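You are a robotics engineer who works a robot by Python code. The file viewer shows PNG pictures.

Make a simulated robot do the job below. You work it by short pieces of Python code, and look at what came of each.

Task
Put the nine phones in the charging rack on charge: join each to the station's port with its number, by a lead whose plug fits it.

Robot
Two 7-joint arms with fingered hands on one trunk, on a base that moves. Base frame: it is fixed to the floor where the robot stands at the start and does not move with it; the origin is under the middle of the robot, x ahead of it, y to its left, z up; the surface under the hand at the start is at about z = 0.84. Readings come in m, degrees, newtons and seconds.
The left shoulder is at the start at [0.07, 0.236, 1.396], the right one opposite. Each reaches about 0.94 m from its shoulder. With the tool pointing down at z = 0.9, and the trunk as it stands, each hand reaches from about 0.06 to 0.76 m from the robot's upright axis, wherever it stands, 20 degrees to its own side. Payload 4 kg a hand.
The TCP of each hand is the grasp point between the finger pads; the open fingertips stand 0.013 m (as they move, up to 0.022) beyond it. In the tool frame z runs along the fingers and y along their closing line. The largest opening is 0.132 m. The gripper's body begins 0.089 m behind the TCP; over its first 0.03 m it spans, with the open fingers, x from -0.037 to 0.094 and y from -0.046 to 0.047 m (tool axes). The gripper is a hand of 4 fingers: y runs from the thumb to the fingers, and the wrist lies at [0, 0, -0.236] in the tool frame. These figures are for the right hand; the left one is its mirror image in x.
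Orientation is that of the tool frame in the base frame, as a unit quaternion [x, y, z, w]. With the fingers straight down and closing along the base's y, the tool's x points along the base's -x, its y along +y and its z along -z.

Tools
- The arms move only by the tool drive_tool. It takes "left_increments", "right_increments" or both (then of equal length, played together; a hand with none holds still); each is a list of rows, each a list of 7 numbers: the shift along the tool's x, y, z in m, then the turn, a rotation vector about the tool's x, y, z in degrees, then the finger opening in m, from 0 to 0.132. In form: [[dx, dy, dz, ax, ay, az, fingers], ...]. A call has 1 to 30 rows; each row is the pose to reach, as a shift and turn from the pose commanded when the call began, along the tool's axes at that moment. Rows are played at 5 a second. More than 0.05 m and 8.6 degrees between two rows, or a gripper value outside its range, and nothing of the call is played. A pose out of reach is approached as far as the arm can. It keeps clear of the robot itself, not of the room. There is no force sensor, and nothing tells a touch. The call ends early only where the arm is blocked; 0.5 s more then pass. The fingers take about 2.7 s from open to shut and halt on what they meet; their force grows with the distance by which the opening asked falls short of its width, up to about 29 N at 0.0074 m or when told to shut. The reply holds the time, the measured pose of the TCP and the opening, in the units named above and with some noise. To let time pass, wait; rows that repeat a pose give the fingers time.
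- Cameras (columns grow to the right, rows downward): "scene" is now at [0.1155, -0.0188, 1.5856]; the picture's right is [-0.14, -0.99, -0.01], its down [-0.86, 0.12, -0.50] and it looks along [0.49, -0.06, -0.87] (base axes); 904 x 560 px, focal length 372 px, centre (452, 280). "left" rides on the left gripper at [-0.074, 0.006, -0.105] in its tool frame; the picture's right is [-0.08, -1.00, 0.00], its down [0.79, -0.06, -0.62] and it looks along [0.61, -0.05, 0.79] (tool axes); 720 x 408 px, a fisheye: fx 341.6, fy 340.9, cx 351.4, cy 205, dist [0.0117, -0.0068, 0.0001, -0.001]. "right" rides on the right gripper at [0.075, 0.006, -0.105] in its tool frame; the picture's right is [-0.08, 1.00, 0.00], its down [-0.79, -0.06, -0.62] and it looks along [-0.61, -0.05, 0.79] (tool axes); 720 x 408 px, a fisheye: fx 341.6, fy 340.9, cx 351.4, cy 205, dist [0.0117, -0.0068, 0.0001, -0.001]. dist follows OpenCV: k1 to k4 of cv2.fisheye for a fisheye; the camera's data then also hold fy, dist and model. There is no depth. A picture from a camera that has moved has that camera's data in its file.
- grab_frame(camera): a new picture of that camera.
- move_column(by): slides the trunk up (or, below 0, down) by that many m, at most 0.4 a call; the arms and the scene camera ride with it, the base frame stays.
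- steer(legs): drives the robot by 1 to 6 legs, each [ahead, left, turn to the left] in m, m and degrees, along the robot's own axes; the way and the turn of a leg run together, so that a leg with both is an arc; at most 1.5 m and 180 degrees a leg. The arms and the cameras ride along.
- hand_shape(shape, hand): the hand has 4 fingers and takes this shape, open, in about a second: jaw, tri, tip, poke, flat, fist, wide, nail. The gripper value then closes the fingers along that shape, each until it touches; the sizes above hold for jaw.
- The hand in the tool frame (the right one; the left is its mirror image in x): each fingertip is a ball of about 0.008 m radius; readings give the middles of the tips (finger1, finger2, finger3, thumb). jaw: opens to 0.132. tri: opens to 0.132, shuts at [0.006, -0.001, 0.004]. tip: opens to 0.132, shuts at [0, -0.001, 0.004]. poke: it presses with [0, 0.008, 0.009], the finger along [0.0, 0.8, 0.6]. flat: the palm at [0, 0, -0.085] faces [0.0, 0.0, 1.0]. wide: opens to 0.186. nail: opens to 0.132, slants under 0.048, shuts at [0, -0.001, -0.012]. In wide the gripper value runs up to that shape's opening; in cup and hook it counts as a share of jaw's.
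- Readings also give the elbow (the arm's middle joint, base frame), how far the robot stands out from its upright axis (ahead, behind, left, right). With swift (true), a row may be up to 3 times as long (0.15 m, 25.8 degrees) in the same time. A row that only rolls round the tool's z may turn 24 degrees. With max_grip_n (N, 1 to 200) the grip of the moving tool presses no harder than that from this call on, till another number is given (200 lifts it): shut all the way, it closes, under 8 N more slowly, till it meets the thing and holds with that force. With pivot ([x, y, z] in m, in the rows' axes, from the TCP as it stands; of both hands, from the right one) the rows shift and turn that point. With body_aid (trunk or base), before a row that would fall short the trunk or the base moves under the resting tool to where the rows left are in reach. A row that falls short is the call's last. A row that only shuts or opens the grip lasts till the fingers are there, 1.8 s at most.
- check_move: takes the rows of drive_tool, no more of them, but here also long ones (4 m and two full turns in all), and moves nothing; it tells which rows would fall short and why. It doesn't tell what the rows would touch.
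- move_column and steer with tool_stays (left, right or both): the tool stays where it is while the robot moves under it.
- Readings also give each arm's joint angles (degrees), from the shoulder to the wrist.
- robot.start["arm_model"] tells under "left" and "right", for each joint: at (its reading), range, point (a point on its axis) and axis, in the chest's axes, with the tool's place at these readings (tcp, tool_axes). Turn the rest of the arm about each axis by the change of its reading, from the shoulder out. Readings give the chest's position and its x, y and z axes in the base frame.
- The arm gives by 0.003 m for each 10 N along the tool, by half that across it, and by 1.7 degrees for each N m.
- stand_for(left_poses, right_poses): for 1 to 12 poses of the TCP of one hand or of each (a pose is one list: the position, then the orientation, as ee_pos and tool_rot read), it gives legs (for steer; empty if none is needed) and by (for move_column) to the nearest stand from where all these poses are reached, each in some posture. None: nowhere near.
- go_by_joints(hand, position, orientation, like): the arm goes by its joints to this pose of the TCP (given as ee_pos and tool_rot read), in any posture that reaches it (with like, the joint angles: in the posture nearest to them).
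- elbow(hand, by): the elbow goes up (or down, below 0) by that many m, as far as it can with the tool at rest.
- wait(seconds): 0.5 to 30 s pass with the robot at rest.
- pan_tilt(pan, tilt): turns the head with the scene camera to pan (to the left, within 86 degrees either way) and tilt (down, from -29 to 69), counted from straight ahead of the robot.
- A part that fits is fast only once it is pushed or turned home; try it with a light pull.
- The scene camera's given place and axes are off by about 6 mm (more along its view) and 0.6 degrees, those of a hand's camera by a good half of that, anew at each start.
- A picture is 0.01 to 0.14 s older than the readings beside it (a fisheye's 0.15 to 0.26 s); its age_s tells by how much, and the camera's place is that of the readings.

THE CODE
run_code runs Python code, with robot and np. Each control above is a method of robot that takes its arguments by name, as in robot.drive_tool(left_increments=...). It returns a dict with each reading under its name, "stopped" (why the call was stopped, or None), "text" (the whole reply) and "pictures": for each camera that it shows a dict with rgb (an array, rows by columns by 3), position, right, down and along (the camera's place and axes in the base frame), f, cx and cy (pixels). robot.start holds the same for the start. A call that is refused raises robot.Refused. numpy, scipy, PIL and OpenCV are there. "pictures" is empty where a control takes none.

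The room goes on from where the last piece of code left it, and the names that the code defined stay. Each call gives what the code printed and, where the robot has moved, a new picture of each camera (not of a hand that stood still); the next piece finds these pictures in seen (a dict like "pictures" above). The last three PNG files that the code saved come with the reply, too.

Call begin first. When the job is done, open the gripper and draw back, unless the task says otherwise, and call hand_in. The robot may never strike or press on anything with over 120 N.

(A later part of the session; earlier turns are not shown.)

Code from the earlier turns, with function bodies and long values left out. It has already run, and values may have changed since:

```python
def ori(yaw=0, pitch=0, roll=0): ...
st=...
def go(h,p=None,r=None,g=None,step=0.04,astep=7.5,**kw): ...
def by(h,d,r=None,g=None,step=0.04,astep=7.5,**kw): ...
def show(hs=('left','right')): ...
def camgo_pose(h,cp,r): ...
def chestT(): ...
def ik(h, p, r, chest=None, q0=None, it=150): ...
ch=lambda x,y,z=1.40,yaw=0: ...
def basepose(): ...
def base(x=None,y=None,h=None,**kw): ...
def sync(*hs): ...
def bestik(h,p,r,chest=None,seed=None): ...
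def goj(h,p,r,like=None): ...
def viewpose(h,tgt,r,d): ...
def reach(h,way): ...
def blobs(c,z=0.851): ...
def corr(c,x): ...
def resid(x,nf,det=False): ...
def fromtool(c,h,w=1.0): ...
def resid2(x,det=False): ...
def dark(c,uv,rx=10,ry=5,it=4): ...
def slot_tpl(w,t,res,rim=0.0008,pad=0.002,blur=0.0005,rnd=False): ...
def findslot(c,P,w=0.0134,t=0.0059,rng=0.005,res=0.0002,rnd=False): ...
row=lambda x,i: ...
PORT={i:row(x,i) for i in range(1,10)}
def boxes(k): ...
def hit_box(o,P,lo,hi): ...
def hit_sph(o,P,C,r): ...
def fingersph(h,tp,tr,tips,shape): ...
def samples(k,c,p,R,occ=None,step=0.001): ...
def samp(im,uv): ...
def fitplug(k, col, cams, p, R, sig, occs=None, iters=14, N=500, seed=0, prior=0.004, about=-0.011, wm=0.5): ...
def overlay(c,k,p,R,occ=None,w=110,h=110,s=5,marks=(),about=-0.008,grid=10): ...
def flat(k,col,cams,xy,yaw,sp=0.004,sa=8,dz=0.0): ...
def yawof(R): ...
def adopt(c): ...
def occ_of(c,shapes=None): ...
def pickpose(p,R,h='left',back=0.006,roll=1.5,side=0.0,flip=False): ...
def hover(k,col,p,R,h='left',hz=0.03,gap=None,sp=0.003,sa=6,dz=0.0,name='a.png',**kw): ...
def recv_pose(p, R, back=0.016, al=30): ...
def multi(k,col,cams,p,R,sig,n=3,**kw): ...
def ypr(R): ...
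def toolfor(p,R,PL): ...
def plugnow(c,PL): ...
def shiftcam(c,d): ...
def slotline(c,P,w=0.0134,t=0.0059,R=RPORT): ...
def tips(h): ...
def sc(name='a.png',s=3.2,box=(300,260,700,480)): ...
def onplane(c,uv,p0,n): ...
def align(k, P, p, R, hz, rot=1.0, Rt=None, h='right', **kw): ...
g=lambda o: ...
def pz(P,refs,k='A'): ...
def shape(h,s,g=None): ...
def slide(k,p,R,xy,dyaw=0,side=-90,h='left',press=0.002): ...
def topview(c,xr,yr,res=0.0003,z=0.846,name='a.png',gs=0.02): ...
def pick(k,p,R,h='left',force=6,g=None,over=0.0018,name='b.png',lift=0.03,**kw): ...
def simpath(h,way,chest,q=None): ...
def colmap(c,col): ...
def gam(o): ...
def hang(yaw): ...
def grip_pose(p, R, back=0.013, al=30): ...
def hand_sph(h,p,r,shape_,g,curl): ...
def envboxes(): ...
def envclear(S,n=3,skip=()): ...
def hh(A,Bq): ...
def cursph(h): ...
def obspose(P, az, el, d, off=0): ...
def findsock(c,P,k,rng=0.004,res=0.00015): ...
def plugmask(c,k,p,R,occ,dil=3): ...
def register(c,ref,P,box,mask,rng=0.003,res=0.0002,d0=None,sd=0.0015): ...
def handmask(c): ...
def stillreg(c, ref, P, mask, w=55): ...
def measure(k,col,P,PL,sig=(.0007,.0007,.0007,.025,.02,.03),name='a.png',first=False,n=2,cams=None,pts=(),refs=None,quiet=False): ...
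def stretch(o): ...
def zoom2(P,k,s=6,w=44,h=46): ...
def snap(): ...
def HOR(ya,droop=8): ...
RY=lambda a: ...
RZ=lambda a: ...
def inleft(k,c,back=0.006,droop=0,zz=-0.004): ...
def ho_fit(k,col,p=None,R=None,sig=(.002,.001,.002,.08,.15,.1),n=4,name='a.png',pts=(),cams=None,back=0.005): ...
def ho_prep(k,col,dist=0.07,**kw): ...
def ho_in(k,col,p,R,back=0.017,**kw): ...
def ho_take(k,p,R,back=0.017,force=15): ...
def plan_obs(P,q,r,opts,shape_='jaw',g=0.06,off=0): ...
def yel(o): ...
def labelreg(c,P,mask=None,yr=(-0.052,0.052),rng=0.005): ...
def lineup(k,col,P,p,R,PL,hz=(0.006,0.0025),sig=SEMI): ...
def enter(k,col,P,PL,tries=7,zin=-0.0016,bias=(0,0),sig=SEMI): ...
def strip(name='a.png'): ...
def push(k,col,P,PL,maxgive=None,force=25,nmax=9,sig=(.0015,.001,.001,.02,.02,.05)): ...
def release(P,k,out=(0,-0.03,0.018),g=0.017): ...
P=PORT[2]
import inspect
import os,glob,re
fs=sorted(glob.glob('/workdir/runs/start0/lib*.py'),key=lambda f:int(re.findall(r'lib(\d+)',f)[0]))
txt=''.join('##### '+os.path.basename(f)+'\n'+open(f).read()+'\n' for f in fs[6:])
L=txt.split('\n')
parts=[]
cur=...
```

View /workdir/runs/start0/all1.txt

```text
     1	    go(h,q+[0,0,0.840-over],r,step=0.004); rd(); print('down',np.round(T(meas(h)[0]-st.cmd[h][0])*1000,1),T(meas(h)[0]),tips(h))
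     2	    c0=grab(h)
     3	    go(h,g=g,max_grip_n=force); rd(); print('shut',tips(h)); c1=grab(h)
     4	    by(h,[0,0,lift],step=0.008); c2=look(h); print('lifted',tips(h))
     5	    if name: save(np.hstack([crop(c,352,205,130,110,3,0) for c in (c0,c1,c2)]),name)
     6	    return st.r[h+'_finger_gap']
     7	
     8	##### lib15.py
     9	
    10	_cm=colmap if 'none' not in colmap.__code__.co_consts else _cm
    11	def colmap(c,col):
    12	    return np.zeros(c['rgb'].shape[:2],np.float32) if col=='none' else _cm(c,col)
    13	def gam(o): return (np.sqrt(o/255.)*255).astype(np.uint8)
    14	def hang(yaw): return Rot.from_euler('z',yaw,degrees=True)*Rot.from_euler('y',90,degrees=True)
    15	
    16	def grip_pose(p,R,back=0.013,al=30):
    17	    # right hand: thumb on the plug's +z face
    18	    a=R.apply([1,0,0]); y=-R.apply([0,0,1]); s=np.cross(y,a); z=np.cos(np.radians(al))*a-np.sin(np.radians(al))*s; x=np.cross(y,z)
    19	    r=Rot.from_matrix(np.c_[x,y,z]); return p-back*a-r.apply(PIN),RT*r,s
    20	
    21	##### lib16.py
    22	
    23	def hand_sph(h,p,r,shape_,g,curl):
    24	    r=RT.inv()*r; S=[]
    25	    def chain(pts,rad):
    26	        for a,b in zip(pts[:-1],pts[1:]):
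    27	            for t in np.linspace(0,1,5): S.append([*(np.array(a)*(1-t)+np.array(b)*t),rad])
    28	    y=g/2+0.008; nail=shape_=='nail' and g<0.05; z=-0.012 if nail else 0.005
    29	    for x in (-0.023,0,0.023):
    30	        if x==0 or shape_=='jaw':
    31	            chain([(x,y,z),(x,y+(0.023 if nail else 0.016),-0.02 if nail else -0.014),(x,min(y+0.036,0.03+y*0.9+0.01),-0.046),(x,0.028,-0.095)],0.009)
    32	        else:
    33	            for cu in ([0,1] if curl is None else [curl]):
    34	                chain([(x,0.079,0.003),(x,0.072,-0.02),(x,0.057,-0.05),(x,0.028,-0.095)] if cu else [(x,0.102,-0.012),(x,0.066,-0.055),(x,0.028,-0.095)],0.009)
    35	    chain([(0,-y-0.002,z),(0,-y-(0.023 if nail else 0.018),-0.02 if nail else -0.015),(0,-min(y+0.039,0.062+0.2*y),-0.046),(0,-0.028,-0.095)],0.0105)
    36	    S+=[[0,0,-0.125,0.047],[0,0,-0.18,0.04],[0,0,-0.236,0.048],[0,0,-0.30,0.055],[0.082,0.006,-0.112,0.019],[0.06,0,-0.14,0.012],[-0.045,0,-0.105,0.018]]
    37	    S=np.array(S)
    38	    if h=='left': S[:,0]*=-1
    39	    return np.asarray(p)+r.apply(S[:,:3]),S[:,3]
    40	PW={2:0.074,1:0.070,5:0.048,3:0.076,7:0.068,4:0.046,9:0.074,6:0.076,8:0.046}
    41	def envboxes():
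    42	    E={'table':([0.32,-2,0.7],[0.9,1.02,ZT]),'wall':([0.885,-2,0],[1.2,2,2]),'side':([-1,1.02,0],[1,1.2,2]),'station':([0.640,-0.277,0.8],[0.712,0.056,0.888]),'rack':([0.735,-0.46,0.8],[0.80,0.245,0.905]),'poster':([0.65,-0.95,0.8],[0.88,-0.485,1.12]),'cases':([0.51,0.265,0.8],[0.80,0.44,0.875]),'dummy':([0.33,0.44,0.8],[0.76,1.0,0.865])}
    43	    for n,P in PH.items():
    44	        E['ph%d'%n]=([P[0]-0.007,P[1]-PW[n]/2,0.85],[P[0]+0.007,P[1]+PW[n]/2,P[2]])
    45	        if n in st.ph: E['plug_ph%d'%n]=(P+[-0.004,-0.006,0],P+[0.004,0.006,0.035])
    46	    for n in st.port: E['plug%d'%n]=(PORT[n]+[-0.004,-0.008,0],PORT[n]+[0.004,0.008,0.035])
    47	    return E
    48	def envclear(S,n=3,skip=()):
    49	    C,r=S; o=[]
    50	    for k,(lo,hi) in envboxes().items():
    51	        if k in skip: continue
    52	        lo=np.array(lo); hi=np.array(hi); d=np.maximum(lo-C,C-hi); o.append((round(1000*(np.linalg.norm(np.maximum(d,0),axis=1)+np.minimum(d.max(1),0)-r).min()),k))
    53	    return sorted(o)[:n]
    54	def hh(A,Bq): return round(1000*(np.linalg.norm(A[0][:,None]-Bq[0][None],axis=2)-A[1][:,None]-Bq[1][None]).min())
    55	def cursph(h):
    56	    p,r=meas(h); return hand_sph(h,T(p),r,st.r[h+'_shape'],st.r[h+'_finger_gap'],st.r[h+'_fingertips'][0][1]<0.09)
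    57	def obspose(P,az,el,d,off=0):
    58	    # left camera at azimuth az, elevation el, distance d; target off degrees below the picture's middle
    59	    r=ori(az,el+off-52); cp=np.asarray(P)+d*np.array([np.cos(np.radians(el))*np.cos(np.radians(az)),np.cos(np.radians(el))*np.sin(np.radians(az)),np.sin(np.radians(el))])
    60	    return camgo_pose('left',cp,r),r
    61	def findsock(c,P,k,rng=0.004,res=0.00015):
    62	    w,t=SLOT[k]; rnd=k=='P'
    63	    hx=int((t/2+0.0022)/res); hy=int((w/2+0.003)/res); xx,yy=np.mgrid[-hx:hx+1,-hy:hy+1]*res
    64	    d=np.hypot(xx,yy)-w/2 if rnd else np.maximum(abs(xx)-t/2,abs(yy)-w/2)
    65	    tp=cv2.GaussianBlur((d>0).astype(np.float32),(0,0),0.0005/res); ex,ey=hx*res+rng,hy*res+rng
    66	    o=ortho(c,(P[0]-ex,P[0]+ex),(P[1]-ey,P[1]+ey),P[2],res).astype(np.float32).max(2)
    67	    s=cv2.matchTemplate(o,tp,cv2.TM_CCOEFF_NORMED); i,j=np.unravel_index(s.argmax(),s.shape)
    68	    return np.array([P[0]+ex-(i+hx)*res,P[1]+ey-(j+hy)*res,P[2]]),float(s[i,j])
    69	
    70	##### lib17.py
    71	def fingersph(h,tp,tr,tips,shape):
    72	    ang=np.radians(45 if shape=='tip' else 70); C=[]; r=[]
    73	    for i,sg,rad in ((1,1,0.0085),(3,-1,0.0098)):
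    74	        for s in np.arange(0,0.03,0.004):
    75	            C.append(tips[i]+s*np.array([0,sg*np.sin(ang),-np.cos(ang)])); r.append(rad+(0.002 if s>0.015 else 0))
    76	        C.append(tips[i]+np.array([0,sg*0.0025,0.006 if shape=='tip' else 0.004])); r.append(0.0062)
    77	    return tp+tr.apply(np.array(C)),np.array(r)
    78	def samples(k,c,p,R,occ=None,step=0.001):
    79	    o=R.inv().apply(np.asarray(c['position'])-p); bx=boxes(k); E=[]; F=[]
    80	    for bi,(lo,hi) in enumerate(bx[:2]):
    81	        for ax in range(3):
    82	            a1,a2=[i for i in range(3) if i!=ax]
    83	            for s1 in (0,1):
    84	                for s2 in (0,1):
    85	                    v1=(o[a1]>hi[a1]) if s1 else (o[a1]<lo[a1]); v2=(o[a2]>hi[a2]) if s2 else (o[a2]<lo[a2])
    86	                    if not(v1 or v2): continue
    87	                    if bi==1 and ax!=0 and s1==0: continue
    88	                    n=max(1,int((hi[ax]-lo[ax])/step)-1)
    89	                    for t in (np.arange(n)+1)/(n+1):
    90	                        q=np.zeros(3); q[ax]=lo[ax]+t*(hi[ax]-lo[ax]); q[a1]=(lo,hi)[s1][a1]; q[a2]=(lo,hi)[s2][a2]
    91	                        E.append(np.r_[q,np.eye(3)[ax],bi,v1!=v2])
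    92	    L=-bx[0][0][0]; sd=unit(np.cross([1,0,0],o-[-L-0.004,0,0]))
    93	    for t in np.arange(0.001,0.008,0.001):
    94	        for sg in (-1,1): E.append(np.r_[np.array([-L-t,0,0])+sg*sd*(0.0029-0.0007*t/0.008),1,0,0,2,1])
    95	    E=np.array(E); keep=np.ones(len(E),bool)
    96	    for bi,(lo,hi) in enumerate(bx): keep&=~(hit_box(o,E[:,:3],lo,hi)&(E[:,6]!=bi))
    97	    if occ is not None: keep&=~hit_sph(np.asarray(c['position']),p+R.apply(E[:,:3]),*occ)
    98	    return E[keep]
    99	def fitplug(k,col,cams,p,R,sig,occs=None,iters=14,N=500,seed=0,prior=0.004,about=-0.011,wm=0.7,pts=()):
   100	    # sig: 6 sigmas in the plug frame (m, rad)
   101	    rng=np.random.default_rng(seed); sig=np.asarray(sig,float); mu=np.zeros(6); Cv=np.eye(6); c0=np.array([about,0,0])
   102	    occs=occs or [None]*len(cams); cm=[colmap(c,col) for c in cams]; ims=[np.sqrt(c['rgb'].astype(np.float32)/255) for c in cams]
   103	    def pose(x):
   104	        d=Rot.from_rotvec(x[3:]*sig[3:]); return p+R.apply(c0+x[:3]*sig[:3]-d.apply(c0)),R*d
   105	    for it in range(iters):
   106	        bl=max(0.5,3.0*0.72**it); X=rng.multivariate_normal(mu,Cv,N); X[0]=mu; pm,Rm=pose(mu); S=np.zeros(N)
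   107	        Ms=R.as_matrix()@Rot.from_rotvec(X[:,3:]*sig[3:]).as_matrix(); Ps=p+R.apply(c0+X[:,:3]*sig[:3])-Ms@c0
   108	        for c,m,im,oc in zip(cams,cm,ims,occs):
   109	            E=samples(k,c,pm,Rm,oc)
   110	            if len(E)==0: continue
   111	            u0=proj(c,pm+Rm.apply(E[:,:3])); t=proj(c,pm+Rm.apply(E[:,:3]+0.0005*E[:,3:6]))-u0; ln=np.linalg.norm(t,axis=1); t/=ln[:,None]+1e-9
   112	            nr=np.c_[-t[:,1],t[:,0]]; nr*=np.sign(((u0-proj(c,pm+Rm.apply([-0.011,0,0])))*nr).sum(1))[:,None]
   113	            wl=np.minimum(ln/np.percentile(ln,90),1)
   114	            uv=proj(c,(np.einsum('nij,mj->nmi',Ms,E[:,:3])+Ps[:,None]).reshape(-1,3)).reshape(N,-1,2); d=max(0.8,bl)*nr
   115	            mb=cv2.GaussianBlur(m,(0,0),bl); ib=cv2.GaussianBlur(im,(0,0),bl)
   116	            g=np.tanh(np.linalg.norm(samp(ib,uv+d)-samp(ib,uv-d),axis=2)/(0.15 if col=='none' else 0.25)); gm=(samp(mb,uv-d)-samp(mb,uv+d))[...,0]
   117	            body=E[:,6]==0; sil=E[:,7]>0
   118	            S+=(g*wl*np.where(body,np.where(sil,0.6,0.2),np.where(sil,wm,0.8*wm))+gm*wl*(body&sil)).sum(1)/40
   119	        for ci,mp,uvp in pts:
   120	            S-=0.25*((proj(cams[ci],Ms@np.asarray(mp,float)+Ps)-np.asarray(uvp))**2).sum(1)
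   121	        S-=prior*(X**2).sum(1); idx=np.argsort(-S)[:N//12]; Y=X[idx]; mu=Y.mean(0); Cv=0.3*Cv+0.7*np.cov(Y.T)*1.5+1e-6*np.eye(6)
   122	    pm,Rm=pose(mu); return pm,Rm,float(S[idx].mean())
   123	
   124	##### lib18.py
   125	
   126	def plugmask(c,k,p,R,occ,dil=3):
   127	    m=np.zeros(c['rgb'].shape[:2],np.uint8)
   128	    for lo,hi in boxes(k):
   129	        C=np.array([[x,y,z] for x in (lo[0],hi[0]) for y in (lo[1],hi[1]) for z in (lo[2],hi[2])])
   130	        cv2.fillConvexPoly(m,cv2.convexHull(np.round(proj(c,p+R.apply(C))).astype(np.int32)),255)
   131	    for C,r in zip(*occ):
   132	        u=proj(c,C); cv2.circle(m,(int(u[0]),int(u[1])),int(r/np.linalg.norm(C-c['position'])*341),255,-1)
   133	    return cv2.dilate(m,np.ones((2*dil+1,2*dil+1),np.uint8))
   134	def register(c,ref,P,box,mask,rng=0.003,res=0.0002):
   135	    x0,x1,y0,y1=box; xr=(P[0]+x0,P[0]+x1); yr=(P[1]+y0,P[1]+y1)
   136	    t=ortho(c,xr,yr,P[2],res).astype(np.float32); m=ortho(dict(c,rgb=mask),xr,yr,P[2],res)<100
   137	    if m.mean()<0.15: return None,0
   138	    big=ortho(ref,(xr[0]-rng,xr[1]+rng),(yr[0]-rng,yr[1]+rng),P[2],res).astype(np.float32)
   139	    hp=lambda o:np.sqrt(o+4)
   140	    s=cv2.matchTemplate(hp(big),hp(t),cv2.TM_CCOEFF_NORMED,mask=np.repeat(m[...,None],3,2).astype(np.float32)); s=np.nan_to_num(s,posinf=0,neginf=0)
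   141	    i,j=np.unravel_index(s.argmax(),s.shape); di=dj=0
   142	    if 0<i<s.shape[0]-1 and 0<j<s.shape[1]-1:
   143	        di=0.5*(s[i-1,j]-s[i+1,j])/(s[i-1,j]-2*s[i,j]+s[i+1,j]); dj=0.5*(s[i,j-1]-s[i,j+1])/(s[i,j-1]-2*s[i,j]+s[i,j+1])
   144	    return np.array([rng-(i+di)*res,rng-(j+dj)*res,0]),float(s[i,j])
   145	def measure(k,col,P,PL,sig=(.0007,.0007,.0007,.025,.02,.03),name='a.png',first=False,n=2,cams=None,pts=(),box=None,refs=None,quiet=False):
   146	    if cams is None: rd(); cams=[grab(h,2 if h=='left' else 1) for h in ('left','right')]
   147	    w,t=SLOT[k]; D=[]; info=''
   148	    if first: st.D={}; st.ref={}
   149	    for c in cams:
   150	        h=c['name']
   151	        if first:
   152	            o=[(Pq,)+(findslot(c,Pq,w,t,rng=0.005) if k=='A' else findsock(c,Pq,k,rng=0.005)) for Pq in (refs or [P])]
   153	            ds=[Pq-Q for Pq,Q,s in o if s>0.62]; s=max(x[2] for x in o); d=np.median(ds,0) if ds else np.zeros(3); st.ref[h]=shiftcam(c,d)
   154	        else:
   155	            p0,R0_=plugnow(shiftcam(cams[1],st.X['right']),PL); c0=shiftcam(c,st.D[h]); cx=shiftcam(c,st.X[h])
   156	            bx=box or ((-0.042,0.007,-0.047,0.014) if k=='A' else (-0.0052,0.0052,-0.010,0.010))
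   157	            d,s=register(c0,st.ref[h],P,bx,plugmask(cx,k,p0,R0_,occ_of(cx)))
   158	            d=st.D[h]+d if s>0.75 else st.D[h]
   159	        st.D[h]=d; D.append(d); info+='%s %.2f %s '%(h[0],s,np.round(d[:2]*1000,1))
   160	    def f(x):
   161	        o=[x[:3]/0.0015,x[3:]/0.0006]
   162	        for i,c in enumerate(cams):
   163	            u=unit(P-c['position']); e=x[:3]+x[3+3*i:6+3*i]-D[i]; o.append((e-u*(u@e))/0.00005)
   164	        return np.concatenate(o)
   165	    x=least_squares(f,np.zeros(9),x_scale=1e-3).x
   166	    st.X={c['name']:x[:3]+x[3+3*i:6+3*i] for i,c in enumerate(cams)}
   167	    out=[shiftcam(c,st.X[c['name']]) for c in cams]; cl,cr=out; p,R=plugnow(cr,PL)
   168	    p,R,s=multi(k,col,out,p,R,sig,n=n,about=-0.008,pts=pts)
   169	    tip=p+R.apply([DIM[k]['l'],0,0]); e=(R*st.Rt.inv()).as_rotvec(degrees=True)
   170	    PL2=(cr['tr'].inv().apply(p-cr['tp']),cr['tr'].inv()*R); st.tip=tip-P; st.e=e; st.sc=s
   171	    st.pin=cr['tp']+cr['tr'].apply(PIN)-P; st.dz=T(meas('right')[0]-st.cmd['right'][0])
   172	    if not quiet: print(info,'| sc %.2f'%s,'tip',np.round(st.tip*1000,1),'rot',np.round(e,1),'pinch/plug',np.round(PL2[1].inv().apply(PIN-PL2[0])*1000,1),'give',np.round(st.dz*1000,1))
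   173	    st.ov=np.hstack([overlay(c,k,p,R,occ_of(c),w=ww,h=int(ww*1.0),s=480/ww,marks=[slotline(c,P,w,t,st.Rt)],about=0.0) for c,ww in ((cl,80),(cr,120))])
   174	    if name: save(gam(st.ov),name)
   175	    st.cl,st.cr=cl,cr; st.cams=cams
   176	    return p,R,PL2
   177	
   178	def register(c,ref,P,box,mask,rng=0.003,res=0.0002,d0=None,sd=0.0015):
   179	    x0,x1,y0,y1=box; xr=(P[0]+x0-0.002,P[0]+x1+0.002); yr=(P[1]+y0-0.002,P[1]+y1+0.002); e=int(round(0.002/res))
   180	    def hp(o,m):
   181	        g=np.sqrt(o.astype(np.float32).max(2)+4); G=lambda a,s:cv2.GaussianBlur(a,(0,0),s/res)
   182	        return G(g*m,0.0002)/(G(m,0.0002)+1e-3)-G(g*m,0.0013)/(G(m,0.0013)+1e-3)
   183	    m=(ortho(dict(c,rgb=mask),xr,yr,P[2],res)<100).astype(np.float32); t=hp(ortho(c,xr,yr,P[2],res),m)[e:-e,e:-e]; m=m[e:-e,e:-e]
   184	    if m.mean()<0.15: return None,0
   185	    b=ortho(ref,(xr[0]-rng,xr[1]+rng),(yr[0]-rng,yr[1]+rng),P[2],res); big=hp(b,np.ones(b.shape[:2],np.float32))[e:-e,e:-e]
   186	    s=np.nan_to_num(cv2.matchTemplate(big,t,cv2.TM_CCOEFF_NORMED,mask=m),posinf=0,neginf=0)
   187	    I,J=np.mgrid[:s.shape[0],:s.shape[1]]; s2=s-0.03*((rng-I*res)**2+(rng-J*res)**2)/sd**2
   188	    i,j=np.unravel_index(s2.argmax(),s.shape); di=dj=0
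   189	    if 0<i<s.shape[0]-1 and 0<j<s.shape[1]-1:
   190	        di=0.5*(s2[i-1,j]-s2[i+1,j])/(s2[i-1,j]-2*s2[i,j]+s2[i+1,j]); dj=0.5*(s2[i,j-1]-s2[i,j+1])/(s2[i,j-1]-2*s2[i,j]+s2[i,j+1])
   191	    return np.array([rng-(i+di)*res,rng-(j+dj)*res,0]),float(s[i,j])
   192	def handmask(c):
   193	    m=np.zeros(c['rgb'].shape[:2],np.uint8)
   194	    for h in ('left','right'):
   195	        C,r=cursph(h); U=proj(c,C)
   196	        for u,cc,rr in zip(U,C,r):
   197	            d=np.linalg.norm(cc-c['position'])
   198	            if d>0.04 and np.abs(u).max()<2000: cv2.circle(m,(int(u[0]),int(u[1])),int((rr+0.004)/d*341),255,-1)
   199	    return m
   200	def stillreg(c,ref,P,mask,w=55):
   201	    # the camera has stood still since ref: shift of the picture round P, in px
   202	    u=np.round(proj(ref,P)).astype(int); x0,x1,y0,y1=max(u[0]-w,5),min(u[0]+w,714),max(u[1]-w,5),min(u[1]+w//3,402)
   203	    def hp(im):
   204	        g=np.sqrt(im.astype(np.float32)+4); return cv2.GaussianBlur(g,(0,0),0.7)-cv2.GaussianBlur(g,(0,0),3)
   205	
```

View /workdir/runs/start0/all2.txt

```text
     1	    m=(cv2.dilate(mask,np.ones((7,7),np.uint8))[y0:y1,x0:x1]==0).astype(np.float32)
     2	    s=np.nan_to_num(cv2.matchTemplate(hp(ref['rgb'])[y0-4:y1+4,x0-4:x1+4],hp(c['rgb'])[y0:y1,x0:x1],cv2.TM_CCOEFF_NORMED,mask=np.dstack([m]*3)),posinf=0,neginf=0)
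     3	    i,j=np.unravel_index(s[1:-1,1:-1].argmax(),(7,7)); i+=1; j+=1
     4	    di=0.5*(s[i-1,j]-s[i+1,j])/(s[i-1,j]-2*s[i,j]+s[i+1,j]); dj=0.5*(s[i,j-1]-s[i,j+1])/(s[i,j-1]-2*s[i,j]+s[i,j+1])
     5	    return np.array([4-j-dj,4-i-di]),float(s[i,j])
     6	def measure(k,col,P,PL,sig=(.0007,.0007,.0007,.025,.02,.03),name='a.png',first=False,n=2,cams=None,pts=(),refs=None,quiet=False):
     7	    if cams is None: rd(); cams=[grab(h,2) for h in ('left','right')]
     8	    w,t=SLOT[k]; D=[]; info=''; st.ok=True
     9	    if first: st.D={}; st.ref={}
    10	    for c in cams:
    11	        h=c['name']
    12	        if first:
    13	            o=[(Pq,)+(findslot(c,Pq,w,t,rng=0.005) if k=='A' else findsock(c,Pq,k,rng=0.005)) for Pq in (refs or [P])]
    14	            ds=[Pq-Q for Pq,Q,s in o if s>0.62]; s=max(x[2] for x in o); d=np.median(ds,0) if ds else np.zeros(3); st.ref[h]=shiftcam(c,d); st.D[h]=d
    15	        else:
    16	            p0,R0_=plugnow(shiftcam(cams[1],st.X['right']),PL); cx=shiftcam(c,st.X[h]); pm=plugmask(cx,k,p0,R0_,occ_of(cx),1 if h=='right' else 4)
    17	            if h=='left':
    18	                du,s=stillreg(c,st.ref[h],P,np.maximum(pm,handmask(c))); d=P-onz(c,proj(st.ref[h],P)+(du if s>0.5 else 0),P[2]); info+='du %s '%np.round(du,1)
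    19	            else:
    20	                bx=(-0.042,0.007,-0.047,0.004) if k=='A' else (-0.0045,0.0045,-w/2-0.003,0.002)
    21	                d,s=register(shiftcam(c,st.D[h]),st.ref[h],P,bx,pm); d=st.D[h]+d if s>0.58 else st.D[h]; st.ok=s>0.58
    22	        D.append(d); info+='%s %.2f %s '%(h[0],s,np.round(d[:2]*1000,1))
    23	    def f(x):
    24	        o=[x[:3]/0.0015,x[3:]/0.0006]
    25	        for i,c in enumerate(cams):
    26	            u=unit(P-c['position']); e=x[:3]+x[3+3*i:6+3*i]-D[i]; o.append((e-u*(u@e))/(0.00005 if st.ok or i==0 else 0.001))
    27	        return np.concatenate(o)
    28	    x=least_squares(f,np.zeros(9),x_scale=1e-3).x
    29	    st.X={c['name']:x[:3]+x[3+3*i:6+3*i] for i,c in enumerate(cams)}
    30	    out=[shiftcam(c,st.X[c['name']]) for c in cams]; cl,cr=out; p,R=plugnow(cr,PL)
    31	    p,R,s=multi(k,col,out,p,R,sig,n=n,about=-0.008,pts=pts)
    32	    tip=p+R.apply([DIM[k]['l'],0,0]); e=(R*st.Rt.inv()).as_rotvec(degrees=True)
    33	    PL2=(cr['tr'].inv().apply(p-cr['tp']),cr['tr'].inv()*R); st.tip=tip-P; st.e=e; st.sc=s
    34	    st.pin=cr['tp']+cr['tr'].apply(PIN)-P; st.dz=T(meas('right')[0]-st.cmd['right'][0])
    35	    if not quiet: print(info,'| sc %.2f'%s,'tip',np.round(st.tip*1000,1),'rot',np.round(e,1),'pinch/plug',np.round(PL2[1].inv().apply(PIN-PL2[0])*1000,1),'give',np.round(st.dz*1000,1))
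    36	    st.ov=np.hstack([overlay(c,k,p,R,occ_of(c),w=ww,h=int(ww*1.0),s=480/ww,marks=[slotline(c,P,w,t,st.Rt)],about=0.0) for c,ww in ((cl,80),(cr,120))])
    37	    if name: save(gam(st.ov),name)
    38	    st.cl,st.cr=cl,cr; st.cams=cams
    39	    return p,R,PL2
    40	def stretch(o):
    41	    o=o.astype(np.float32); lo,hi=np.percentile(o,1),np.percentile(o,99.5); return (np.clip((o-lo)/(hi-lo),0,1)**0.75*255).astype(np.uint8)
    42	def zoom2(P,k,s=6,w=44,h=46):
    43	    o=[]
    44	    for c in (st.cl,st.cr):
    45	        u=proj(c,P); im=stretch(crop(c,u[0],u[1]+8,w,h,s,0)); x0=int(round(u[0]-w/2)); y0=int(round(u[1]+8-h/2))
    46	        for q in slotline(c,P,*SLOT[k],st.Rt)[:4]: cv2.circle(im,(int((q[0]-x0+0.5)*s),int((q[1]-y0+0.5)*s)),2,(0,255,0),-1)
    47	        o.append(im)
    48	    return np.vstack(o)
    49	LOCK=(.001,.001,.001,1e-6,1e-6,1e-6); SEMI=(.001,.001,.001,.01,.02,.04)
    50	
    51	##### lib19.py
    52	
    53	def HOR(ya,droop=8): return RZ(ya)*RY(-90-droop)*ori(90,30)
    54	RY=lambda a: RT*Rot.from_euler('y',a,degrees=True)*RT.inv()
    55	RZ=lambda a: Rot.from_euler('z',a,degrees=True)
    56	def inleft(k,c,back=0.006,droop=0,zz=-0.004):
    57	    Rl=Rot.from_matrix(np.array([[-1,0,0],[0,1,0],[0,0,-1.]]).T)*Rot.from_euler('y',-droop,degrees=True)
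    58	    yc=(c['tips']['left'][1][1]+c['tips']['left'][3][1])/2+0.001
    59	    return c['tp']+c['tr'].apply(np.array([0,yc,zz])+Rl.apply([back,0,0])),c['tr']*Rl
    60	def ho_fit(k,col,p=None,R=None,sig=(.002,.001,.002,.08,.15,.1),n=4,name='a.png',pts=(),cams=None,back=0.005):
    61	    if cams is None: rd(); cams=[grab('left',2),grab('right',2)]
    62	    cl,cr=cams
    63	    if p is None: p,R=inleft(k,cl,back,10)
    64	    p,R,s=multi(k,col,cams,p,R,sig,n=n,about=-0.006,pts=pts); st.cl,st.cr=cl,cr; st.cams=cams
    65	    print('plug',p,ypr(R),'sc %.2f'%s,'in left',np.round(cl['tr'].inv().apply(p-cl['tp'])*1000,1),'right pinch in plug',np.round(R.inv().apply(cr['tp']+cr['tr'].apply(PIN)-p)*1000,1))
    66	    if name: save(np.hstack([stretch(overlay(c,k,p,R,occ_of(c),w=120,h=120,s=4)) for c in cams]),name)
    67	    return p,R
    68	def ho_prep(k,col,dist=0.07,**kw):
    69	    cl=look('left'); p,R=inleft(k,cl,0.005,8); pR,rR=recv_pose(p,R); zR=T(rR.apply([0,0,1])); sync('right')
    70	    way=[(pR-0.17*zR+[0,0,0.01],rR)]
    71	    if not reach('right',way): print(chk('right',way)); return
    72	    go('right',*way[0],0.036,step=0.03); sync('right'); go('right',pR-dist*zR,rR,step=0.02)
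    73	    return ho_fit(k,col,**kw)
    74	def ho_in(k,col,p,R,back=0.017,**kw):
    75	    adopt(st.cr); pR,rR=recv_pose(p,R,back=back); zR=T(rR.apply([0,0,1]))
    76	    path('right',[(pR-0.04*zR,rR,0.03),(pR,rR,None)],step=0.012)
    77	    return ho_fit(k,col,p,R,sig=(.001,.001,.001,.03,.05,.04),n=2,**kw)
    78	def ho_take(k,p,R,back=0.017,force=15):
    79	    cr=st.cr; e=np.array([-back,0,0])-R.inv().apply(cr['tp']+cr['tr'].apply(PIN)-p)
    80	    by('right',R.apply(e),g=0.016); go('right',g=0.0,max_grip_n=force); rd(); print(tips('right'))
    81	    if st.r['right_finger_gap']<0.001: print('nothing in the right hand?'); return
    82	    go('left',g=0.034); by('left',0.035*R.apply([1,0,0])+[0,0,0.004],step=0.012); by('left',0.03*R.apply([1,1,0])+[0,0,0.04],step=0.02)
    83	    cr=look('right'); Rn=cr['tr'].inv()*R
    84	    # first guess: as planned, with the usual tilt that the pinch gives
    85	    Rn=Rot.from_rotvec(Rn.apply([0,1,0])*np.radians(-2))*Rn; p0=cr['tp']+cr['tr'].apply(PIN+Rn.apply([back-0.001,0,0]))
    86	    return (cr['tr'].inv().apply(p0-cr['tp']),Rn)
    87	
    88	def plan_obs(P,q,r,opts,shape_='jaw',g=0.06,off=0):
    89	    lo=q-[0,0,0.026]; best=None
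    90	    for az,el,d in opts:
    91	        pl,rl=obspose(P,az,el,d,off); SL=hand_sph('left',pl,rl,shape_,g,1)
    92	        m=min(hh(SL,hand_sph('right',q,r,'tip',0.003,1)),hh(SL,hand_sph('right',lo,r,'tip',0.016,None))); e=envclear(SL,1)
    93	        print((az,el,d),np.round(pl,3),'hands',m,e,'ik',ik('left',pl,rl,it=60)[1:])
    94	        if best is None and m>=15 and e[0][0]>=12: best=(pl,rl)
    95	    return best
    96	
    97	##### lib20.py
    98	
    99	def yel(o):
   100	    o=o.astype(np.float32); return np.clip(((o[...,0]+o[...,1])/2-o[...,2])/((o[...,0]+o[...,1])/2+25)*2.2-0.15,0,1)
   101	LX,LY,LR=(0.635,0.685),(-0.285,0.065),0.00025
   102	def labelreg(c,P,mask=None,yr=(-0.052,0.052),rng=0.005):
   103	    x0,x1=P[0]-0.0445,P[0]-0.013; y0,y1=max(P[1]+yr[0],-0.275),min(P[1]+yr[1],0.055)
   104	    i0=int(round((LX[1]-x1)/LR)); j0=int(round((LY[1]-y1)/LR)); x1=LX[1]-i0*LR; y1=LY[1]-j0*LR
   105	    o=ortho(c,(x0,x1),(y0,y1),P[2],LR); t=yel(o); n=int(rng/LR)
   106	    m=(ortho(dict(c,rgb=255-(mask if mask is not None else np.zeros(c['rgb'].shape[:2],np.uint8))),(x0,x1),(y0,y1),P[2],LR)>200).astype(np.float32)
   107	    big=np.pad(st.lab,n)[i0:i0+t.shape[0]+2*n,j0:j0+t.shape[1]+2*n]
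   108	    s=np.nan_to_num(cv2.matchTemplate(big,t,cv2.TM_CCOEFF_NORMED,mask=m),posinf=0,neginf=0); i,j=np.unravel_index(s[1:-1,1:-1].argmax(),(s.shape[0]-2,s.shape[1]-2)); i+=1; j+=1
   109	    di=0.5*(s[i-1,j]-s[i+1,j])/(s[i-1,j]-2*s[i,j]+s[i+1,j]); dj=0.5*(s[i,j-1]-s[i,j+1])/(s[i,j-1]-2*s[i,j]+s[i,j+1])
   110	    return np.array([(n-i-di)*LR,(n-j-dj)*LR,0]),float(s[i,j])
   111	def measure(k,col,P,PL,sig=(.0007,.0007,.0007,.025,.02,.03),name='a.png',first=False,n=2,cams=None,pts=(),refs=None,quiet=False):
   112	    if cams is None: rd(); cams=[grab(h,2) for h in ('left','right')]
   113	    w,t=SLOT[k]; D=[]; info=''; st.ok=True
   114	    if first: st.D={}; st.ref={}
   115	    for c in cams:
   116	        h=c['name']
   117	        if first:
   118	            o=[(Pq,)+(findslot(c,Pq,w,t,rng=0.005) if k=='A' else findsock(c,Pq,k,rng=0.005)) for Pq in (refs or [P])]
   119	            ds=[Pq-Q for Pq,Q,s in o if s>0.62]; s=max(x[2] for x in o); d=np.median(ds,0) if ds else np.zeros(3)
   120	            if k=='A' and h=='left': d,s=labelreg(c,P,handmask(c))
   121	            st.ref[h]=shiftcam(c,d); st.D[h]=d
   122	        else:
   123	            p0,R0_=plugnow(shiftcam(cams[1],st.X['right']),PL); cx=shiftcam(c,st.X[h]); pm=plugmask(cx,k,p0,R0_,occ_of(cx),1 if h=='right' else 4)
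   124	            if h=='left':
   125	                du,s=stillreg(c,st.ref[h],P,np.maximum(pm,handmask(c))); d=P-onz(c,proj(st.ref[h],P)+(du if s>0.5 else 0),P[2]); info+='du %s '%np.round(du,1)
   126	            else:
   127	                bx=(-0.042,0.007,-0.047,0.004) if k=='A' else (-0.0045,0.0045,-w/2-0.003,0.002)
   128	                d,s=register(shiftcam(c,st.D[h]),st.ref[h],P,bx,pm); d=st.D[h]+d if s>0.58 else st.D[h]; st.ok=s>0.58
   129	        D.append(d); info+='%s %.2f %s '%(h[0],s,np.round(d[:2]*1000,1))
   130	    def f(x):
   131	        o=[x[:3]/0.0015,x[3:]/0.0006]
   132	        for i,c in enumerate(cams):
   133	            u=unit(P-c['position']); e=x[:3]+x[3+3*i:6+3*i]-D[i]; o.append((e-u*(u@e))/(0.00005 if st.ok or i==0 else 0.001))
   134	        return np.concatenate(o)
   135	    x=least_squares(f,np.zeros(9),x_scale=1e-3).x
   136	    st.X={c['name']:x[:3]+x[3+3*i:6+3*i] for i,c in enumerate(cams)}
   137	    out=[shiftcam(c,st.X[c['name']]) for c in cams]; cl,cr=out; p,R=plugnow(cr,PL)
   138	    p,R,s=multi(k,col,out,p,R,sig,n=n,about=-0.008,pts=pts)
   139	    tip=p+R.apply([DIM[k]['l'],0,0]); e=(R*st.Rt.inv()).as_rotvec(degrees=True)
   140	    PL2=(cr['tr'].inv().apply(p-cr['tp']),cr['tr'].inv()*R); st.tip=tip-P; st.e=e; st.sc=s
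   141	    st.pin=cr['tp']+cr['tr'].apply(PIN)-P; st.dz=T(meas('right')[0]-st.cmd['right'][0])
   142	    if not quiet: print(info,'| sc %.2f'%s,'tip',np.round(st.tip*1000,1),'rot',np.round(e,1),'pinch/plug',np.round(PL2[1].inv().apply(PIN-PL2[0])*1000,1),'give',np.round(st.dz*1000,1))
   143	    st.ov=np.hstack([overlay(c,k,p,R,occ_of(c),w=ww,h=int(ww*1.0),s=480/ww,marks=[slotline(c,P,w,t,st.Rt)],about=0.0) for c,ww in ((cl,80),(cr,120))])
   144	    if name: save(gam(st.ov),name)
   145	    st.cl,st.cr=cl,cr; st.cams=cams
   146	    return p,R,PL2
   147	
   148	##### lib21.py
   149	
   150	def lineup(k,col,P,p,R,PL,hz=(0.006,0.0025),sig=SEMI):
   151	    st.ims=[]
   152	    for i,z in enumerate(hz):
   153	        e=np.abs((R*st.Rt.inv()).as_rotvec(degrees=True)).max()
   154	        align(k,P,p,R,z,rot=1.0 if i==0 else (0.7 if e>2 else 0),Rt=st.Rt)
   155	        p,R,PL2=measure(k,col,P,PL,sig=sig,name=None,n=2); st.ims.append(zoom2(P,k,5))
   156	        PL=(0.5*(PL[0]+PL2[0]),Rot.concatenate([PL[1],PL2[1]]).mean())
   157	    st.g0=st.dz.copy()
   158	    return p,R,PL
   159	def enter(k,col,P,PL,tries=7,zin=-0.0016,bias=(0,0),sig=SEMI):
   160	    load=0
   161	    for i in range(tries):
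   162	        x,y,z=st.tip-[bias[0],bias[1],0]; lean=st.e[0]
   163	        if z<zin and load>0: return True,PL
   164	        if load==0:
   165	            d=[-0.8*x,-0.8*y,-(max(z,0)+0.002)]; load=0.002; what='down'
   166	        elif abs(x)>0.0005 and abs(y)<0.001:
   167	            d=[-np.clip(x*1.1,-0.001,0.001),-0.5*y,0]; what='slide'
   168	        elif abs(y)>=0.001 or load>=0.005:
   169	            by('right',[0,0,load+0.002]); load=0
   170	            p,R,PL2=measure(k,col,P,PL,sig=sig,name=None,n=2); st.ims.append(zoom2(P,k,5))
   171	            if abs(st.e[0])>2.5:
   172	                PL=PL2; align(k,P,p,R,0.0025,rot=0.8,Rt=st.Rt); measure(k,col,P,PL,sig=LOCK,name=None,n=1)
   173	            print('  lifted'); continue
   174	        else:
   175	            d=[-0.5*x,-0.5*y,-0.0016]; load+=0.0016; what='press'
   176	        by('right',d); print('  ',what,np.round(np.array(d)*1000,1),end=' ')
   177	        p,R,PL2=measure(k,col,P,PL,sig=sig,name=None,n=1); st.ims.append(zoom2(P,k,5))
   178	    return st.tip[2]<zin and load>0,PL
   179	def strip(name='a.png'): save(np.hstack(st.ims[-8:]),name)
   180	
   181	def push(k,col,P,PL,maxgive=None,force=25,nmax=9,sig=(.0015,.001,.001,.02,.02,.05)):
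   182	    maxgive=maxgive or (0.0095 if k=='A' else 0.007); st.ims=[]; l=DIM[k]['l']; tot=0; zs=[]
   183	    for i in range(nmax):
   184	        dy=np.clip(np.radians(st.e[0])*0.018*0.6,-0.0012,0.0012) if st.tip[2]>-l+0.002 else 0
   185	        by('right',[0,dy,-0.002],max_grip_n=force); tot+=0.002
   186	        p,R,PL2=measure(k,col,P,PL,sig=sig,name=None,n=1); st.ims.append(zoom2(P,k,5)); zs.append(st.tip[2]); gv=st.dz[2]-st.g0[2]
   187	        if st.sc>0.9: PL=(0.5*(PL[0]+PL2[0]),PL2[1])
   188	        if abs(st.e[0])>12: print('leans too much'); break
   189	        if gv>maxgive: break
   190	    return PL
   191	def release(P,k,out=(0,-0.03,0.018),g=0.017):
   192	    gv=T(meas('right')[0]-st.cmd['right'][0])[2]-st.g0[2]
   193	    by('right',[0,0,max(gv-0.0005,0)],step=0.003); go('right',g=g); by('right',out,step=0.008)
   194	    rd(); cs=[grab(h,2) for h in ('left','right')]
   195	    o=[stretch(overlay(shiftcam(c,st.X[c['name']]),k,P,st.Rt,None,w=80,h=90,s=5,about=-0.010,grid=0)) for c in cs]
   196	    o+=[stretch(crop(c,*proj(shiftcam(c,st.X[c['name']]),P+[0,0,0.008]),50,90,5,0)) for c in cs]
   197	    save(np.hstack(o),'b.png')
   198	
   199	
   200	
```

View /workdir/runs/start0/lib2.py

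```text
     1	
     2	YAW=np.radians(-17.0)
     3	RT=Rot.from_euler('z',YAW)
     4	def B(p): return RT.apply(np.asarray(p,float))      # table -> base
     5	def T(p): return RT.inv().apply(np.asarray(p,float)) # base -> table
     6	R0=Rot.from_quat([0,1,0,0])
     7	def ori(yaw=0,pitch=0,roll=0):
     8	    # table frame; pitch>0: fingers swing forward(+X'); yaw about the vertical; roll about X' before the yaw
     9	    return RT*Rot.from_euler('z',yaw,degrees=True)*Rot.from_euler('x',roll,degrees=True)*Rot.from_euler('y',-pitch,degrees=True)*R0
    10	class St: pass
    11	if 'st' not in globals():
    12	    st=St(); st.r=None; st.cmd={}; st.g={}
    13	def meas(h): return np.array(st.r[h+'_ee_pos']),Rot.from_quat(st.r[h+'_tool_rot'])
    14	def upd(r,reset=()):
    15	    st.r=r
    16	    for h in reset: st.cmd[h]=meas(h)
    17	    if r.get('stopped'): print('STOPPED:',r['stopped'])
    18	    return r
    19	def mkrows(h,way,step=0.04,astep=7.5):
    20	    p0,r0=st.cmd[h]; p,r,g=p0,r0,st.g[h]; rows=[]
    21	    for (q,s,g2) in way:
    22	        q=p if q is None else np.asarray(q,float); s=r if s is None else s; g2=g if g2 is None else g2
    23	        rv=(r.inv()*s).as_rotvec()
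    24	        n=max(1,int(np.ceil(max(np.linalg.norm(q-p)/step,np.degrees(np.linalg.norm(rv))/astep)-1e-9)))
    25	        for i in range(1,n+1):
    26	            rows.append((p+(q-p)*i/n,r*Rot.from_rotvec(rv*i/n),g+(g2-g)*i/n))
    27	        p,r,g=q,s,g2
    28	    return rows
    29	def rel(h,rows):
    30	    p0,r0=st.cmd[h]
    31	    return [[*map(float,r0.inv().apply(p-p0)),*map(float,(r0.inv()*r).as_rotvec(degrees=True)),float(np.clip(g,0,0.132))] for p,r,g in rows]
    32	def play(rowsd,**kw):
    33	    n=max(len(v) for v in rowsd.values())
    34	    rowsd={h:v+[v[-1]]*(n-len(v)) for h,v in rowsd.items()}
    35	    i=0
    36	    while i<n:
    37	        m=min(30,n-i)
    38	        while any((st.cmd[h][1].inv()*x[1]).magnitude()>2.8 for h,v in rowsd.items() for x in v[i:i+m]): m-=1
    39	        a={h+'_increments':rel(h,v[i:i+m]) for h,v in rowsd.items()}
    40	        r=upd(robot.drive_tool(**a,**kw))
    41	        bad=bool(r.get('stopped'))
    42	        for h,v in rowsd.items():
    43	            st.cmd[h]=v[i+m-1][:2]; st.g[h]=v[i+m-1][2]
    44	            p,q=meas(h)
    45	            if np.linalg.norm(p-st.cmd[h][0])>0.012 or (q.inv()*st.cmd[h][1]).magnitude()>0.08:
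    46	                print('OFF',h,T(p-st.cmd[h][0]),np.degrees((q.inv()*st.cmd[h][1]).magnitude())); bad=True
    47	        if bad:
    48	            print(r['text'].split('time:')[0][:600], r['text'].split('head pan')[-1][:600])
    49	            for h in rowsd: st.cmd[h]=meas(h)
    50	            return False
    51	        i+=m
    52	    return True
    53	def path(h,way,step=0.04,astep=7.5,**kw):
    54	    # way points in the table frame
    55	    return play({h:mkrows(h,[(None if p is None else B(p),r,g) for p,r,g in way],step,astep)},**kw)
    56	def go(h,p=None,r=None,g=None,step=0.04,astep=7.5,**kw): return path(h,[(p,r,g)],step,astep,**kw)
    57	def by(h,d,r=None,g=None,step=0.04,astep=7.5,**kw): return go(h,T(st.cmd[h][0])+np.asarray(d,float),r,g,step,astep,**kw)
    58	def chk(h,way):
    59	    rows=rel(h,[(st.cmd[h][0] if p is None else B(p),r,st.g[h]) for p,r,*_ in way])
    60	    return robot.check_move(**{h+'_increments':rows})['text']
    61	def show(hs=('left','right')):
    62	    for h in ([hs] if isinstance(hs,str) else hs):
    63	        p,q=meas(h)
    64	        print(h,'T',T(p),'err mm',np.round(T(p-st.cmd[h][0])*1000,1),'deg',np.round(T((q*st.cmd[h][1].inv()).as_rotvec(degrees=True)),1),'gap',st.r[h+'_finger_gap'],'J',st.r[h+'_joint angles'],'elb',np.round(T(st.r[h+'_elbow']),2))
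    65	def toT(c):
    66	    c=dict(c)
    67	    for k in ('position','right','down','along'): c[k]=T(c[k])
    68	    return c
    69	def grab(cam):
    70	    c=toT(robot.grab_frame(camera=cam)['pictures'][cam]); c['name']=cam
    71	    c['tool']={h:(T(meas(h)[0]),RT.inv()*meas(h)[1]) for h in ('left','right')}
    72	    return c
    73	CAMP={'right':np.array([0.075,0.006,-0.105]),'left':np.array([-0.074,0.006,-0.105])}
    74	CAMA={'right':unit([-0.6166,-0.0472,0.7859]),'left':unit([0.6145,-0.0477,0.7875])}
    75	def camgo_pose(h,cp,r): return np.asarray(cp,float)-T(r.apply(CAMP[h]))
    76	
```

```python
sync()
by('right',[-0.02,-0.05,0.08],step=0.02)
by('left',[-0.03,0.03,0.02],step=0.015)
c=sc('a.png',s=3.2,box=(300,230,700,480))
show()
```

```text
left T [0.568  0.1045 0.9863] err mm [-0.8 -1.3 -1.8] deg [-0.  -0.1  0.2] gap 0.0609 J [91.2, 22.3, -117.0, 114.8, -50.0, -26.4, 45.6] elb [0.5  0.44 1.4 ]
right T [ 0.6696 -0.0903  0.9997] err mm [-2.  -0.8 -0.1] deg [ 0.1 -0.  -0.1] gap 0.0165 J [82.3, 43.3, -101.2, 80.0, -57.6, 22.4, -51.6] elb [ 0.43 -0.35  1.37]
at 653 s; pictures: scene, right, left, a.png
```

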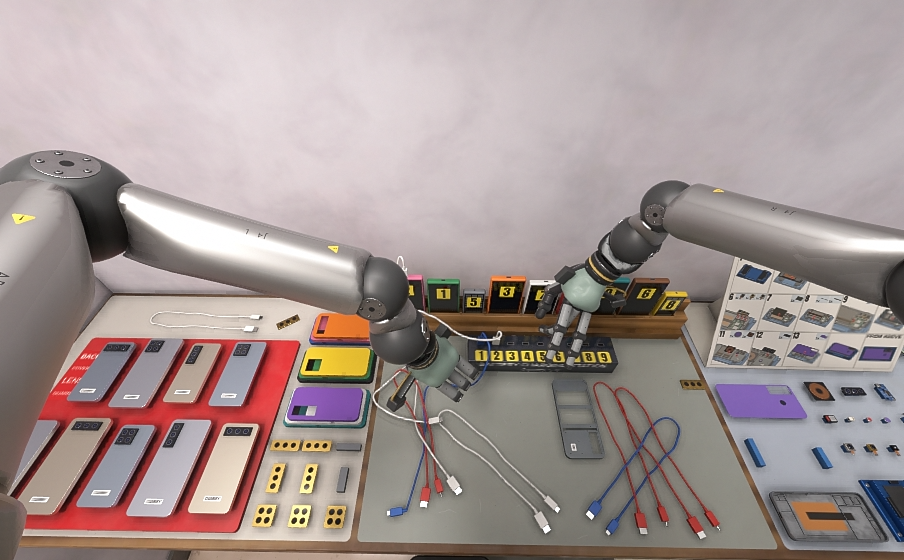

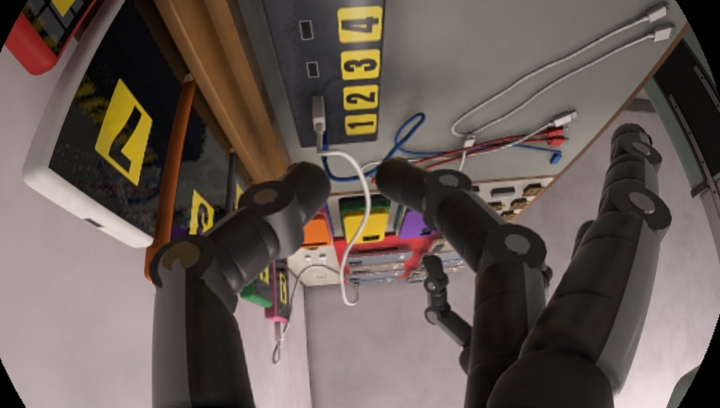

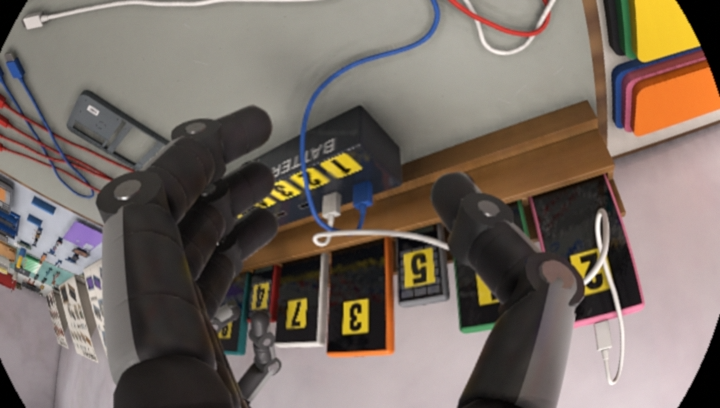

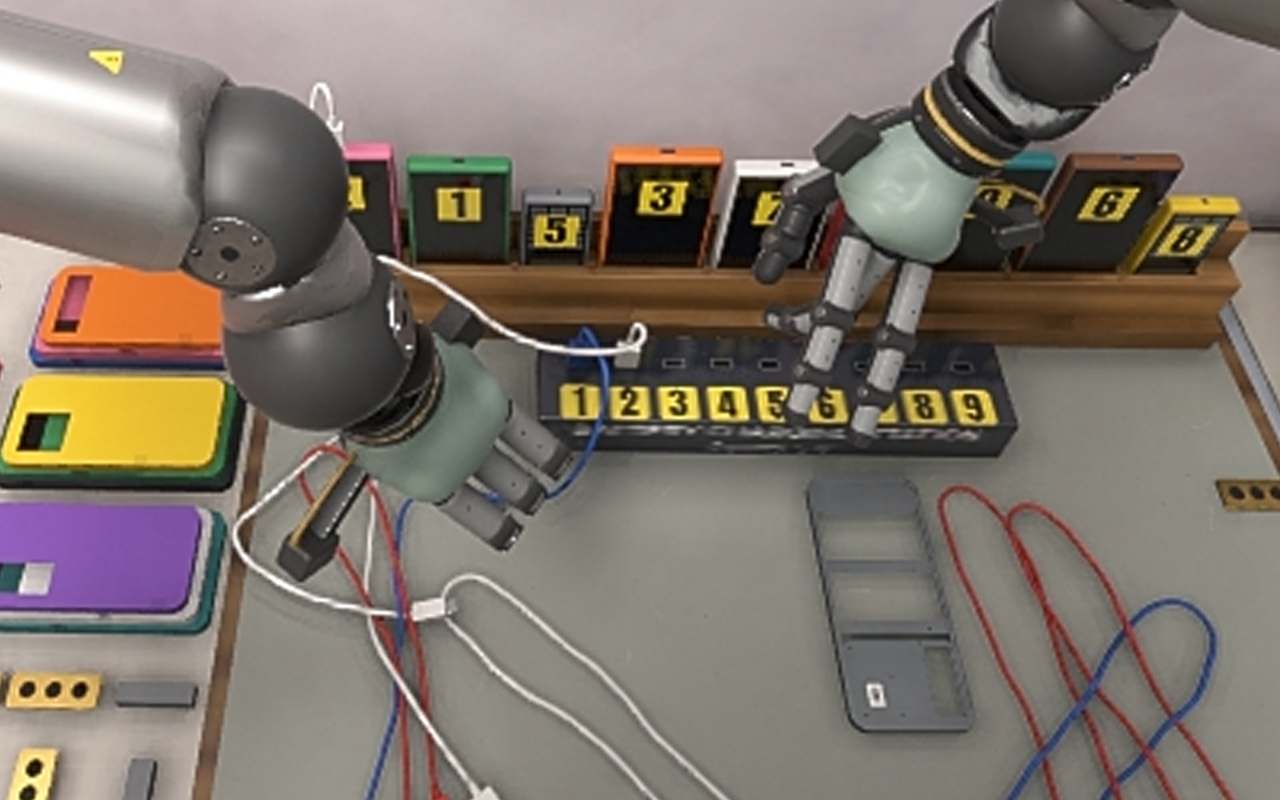

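```python
sync()
go('right',[0.55,-0.25,1.10],step=0.03)
by('left',[-0.07,0.03,0.08],step=0.02)
r=ori(0,30); p=camgo_pose('left',[0.50,0.10,1.17],r); print(p, basepose())
print(ik('left',p,r,ch(-0.05,0.05,chestT()[0][2]) if False else None))
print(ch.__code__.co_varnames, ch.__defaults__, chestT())
```

```text
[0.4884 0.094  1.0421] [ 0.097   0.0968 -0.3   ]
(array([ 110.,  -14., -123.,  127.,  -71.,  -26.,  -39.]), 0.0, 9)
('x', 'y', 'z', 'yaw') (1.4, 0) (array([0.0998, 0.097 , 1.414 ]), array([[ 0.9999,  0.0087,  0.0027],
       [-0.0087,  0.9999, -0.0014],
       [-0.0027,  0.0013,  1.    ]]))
at 657 s; pictures: scene, right, left
```

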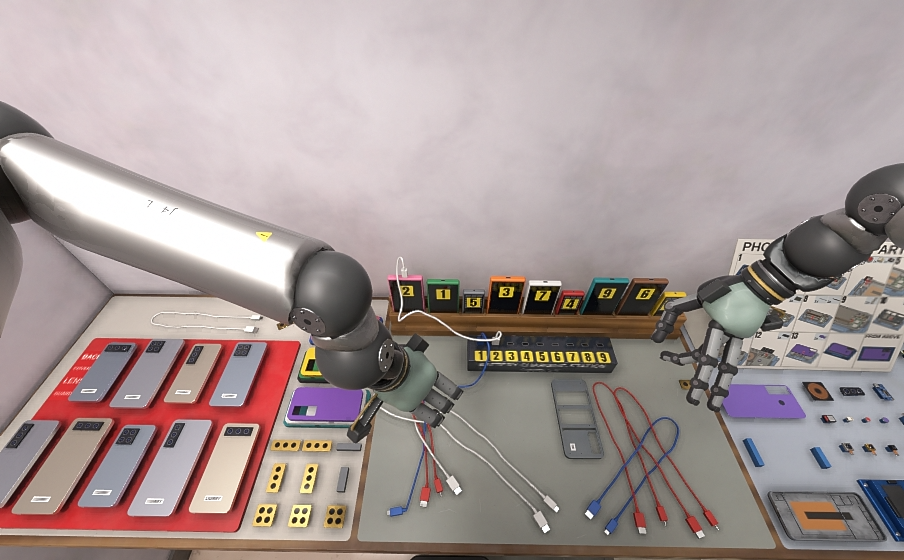

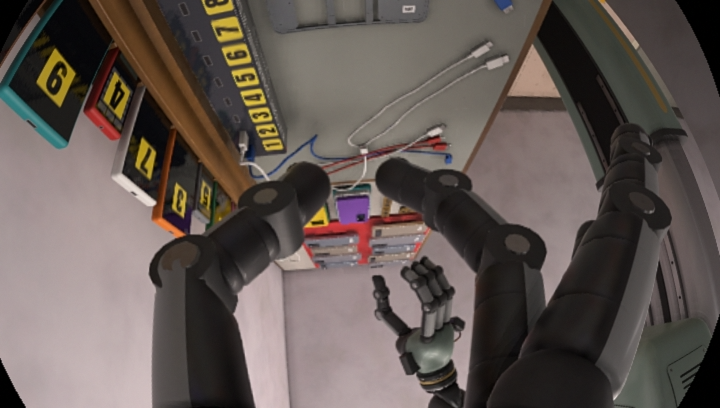

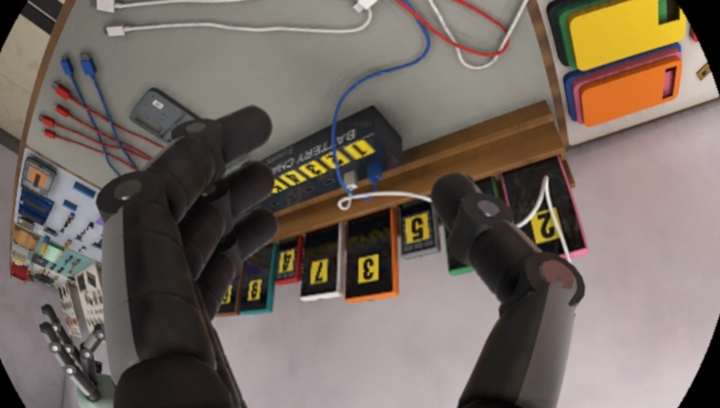

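```python
print(base(-0.06,0.0,0,tool_stays='both'))
r=ori(0,30); p=camgo_pose('left',[0.47,0.10,1.17],r)
print(reach('left',[(p,r)]))
sync(); go('left',p,r,0.11)
shape('left','nail',0.10)
c=look('left',2); topview(c,(0.31,0.70),(-0.14,0.27),res=0.0004)
show()
```

```text
[-0.0581  0.0061 -0.6   ]
True
left T [0.4579 0.0936 1.0424] err mm [-0.5 -0.4  0.3] deg [-0.   0.2 -0. ] gap 0.0993 J [109.0, 17.1, -128.4, 121.9, -58.2, -30.1, -79.8] elb [0.34 0.32 1.5 ]
right T [ 0.5559 -0.2491  1.0998] err mm [-0.9 -2.2  1.3] deg [-0. -0.  0.] gap 0.0165 J [94.5, 43.6, -102.4, 70.0, -70.9, 33.4, -60.6] elb [ 0.28 -0.45  1.42]
at 669 s; pictures: scene, right, left, a.png
```

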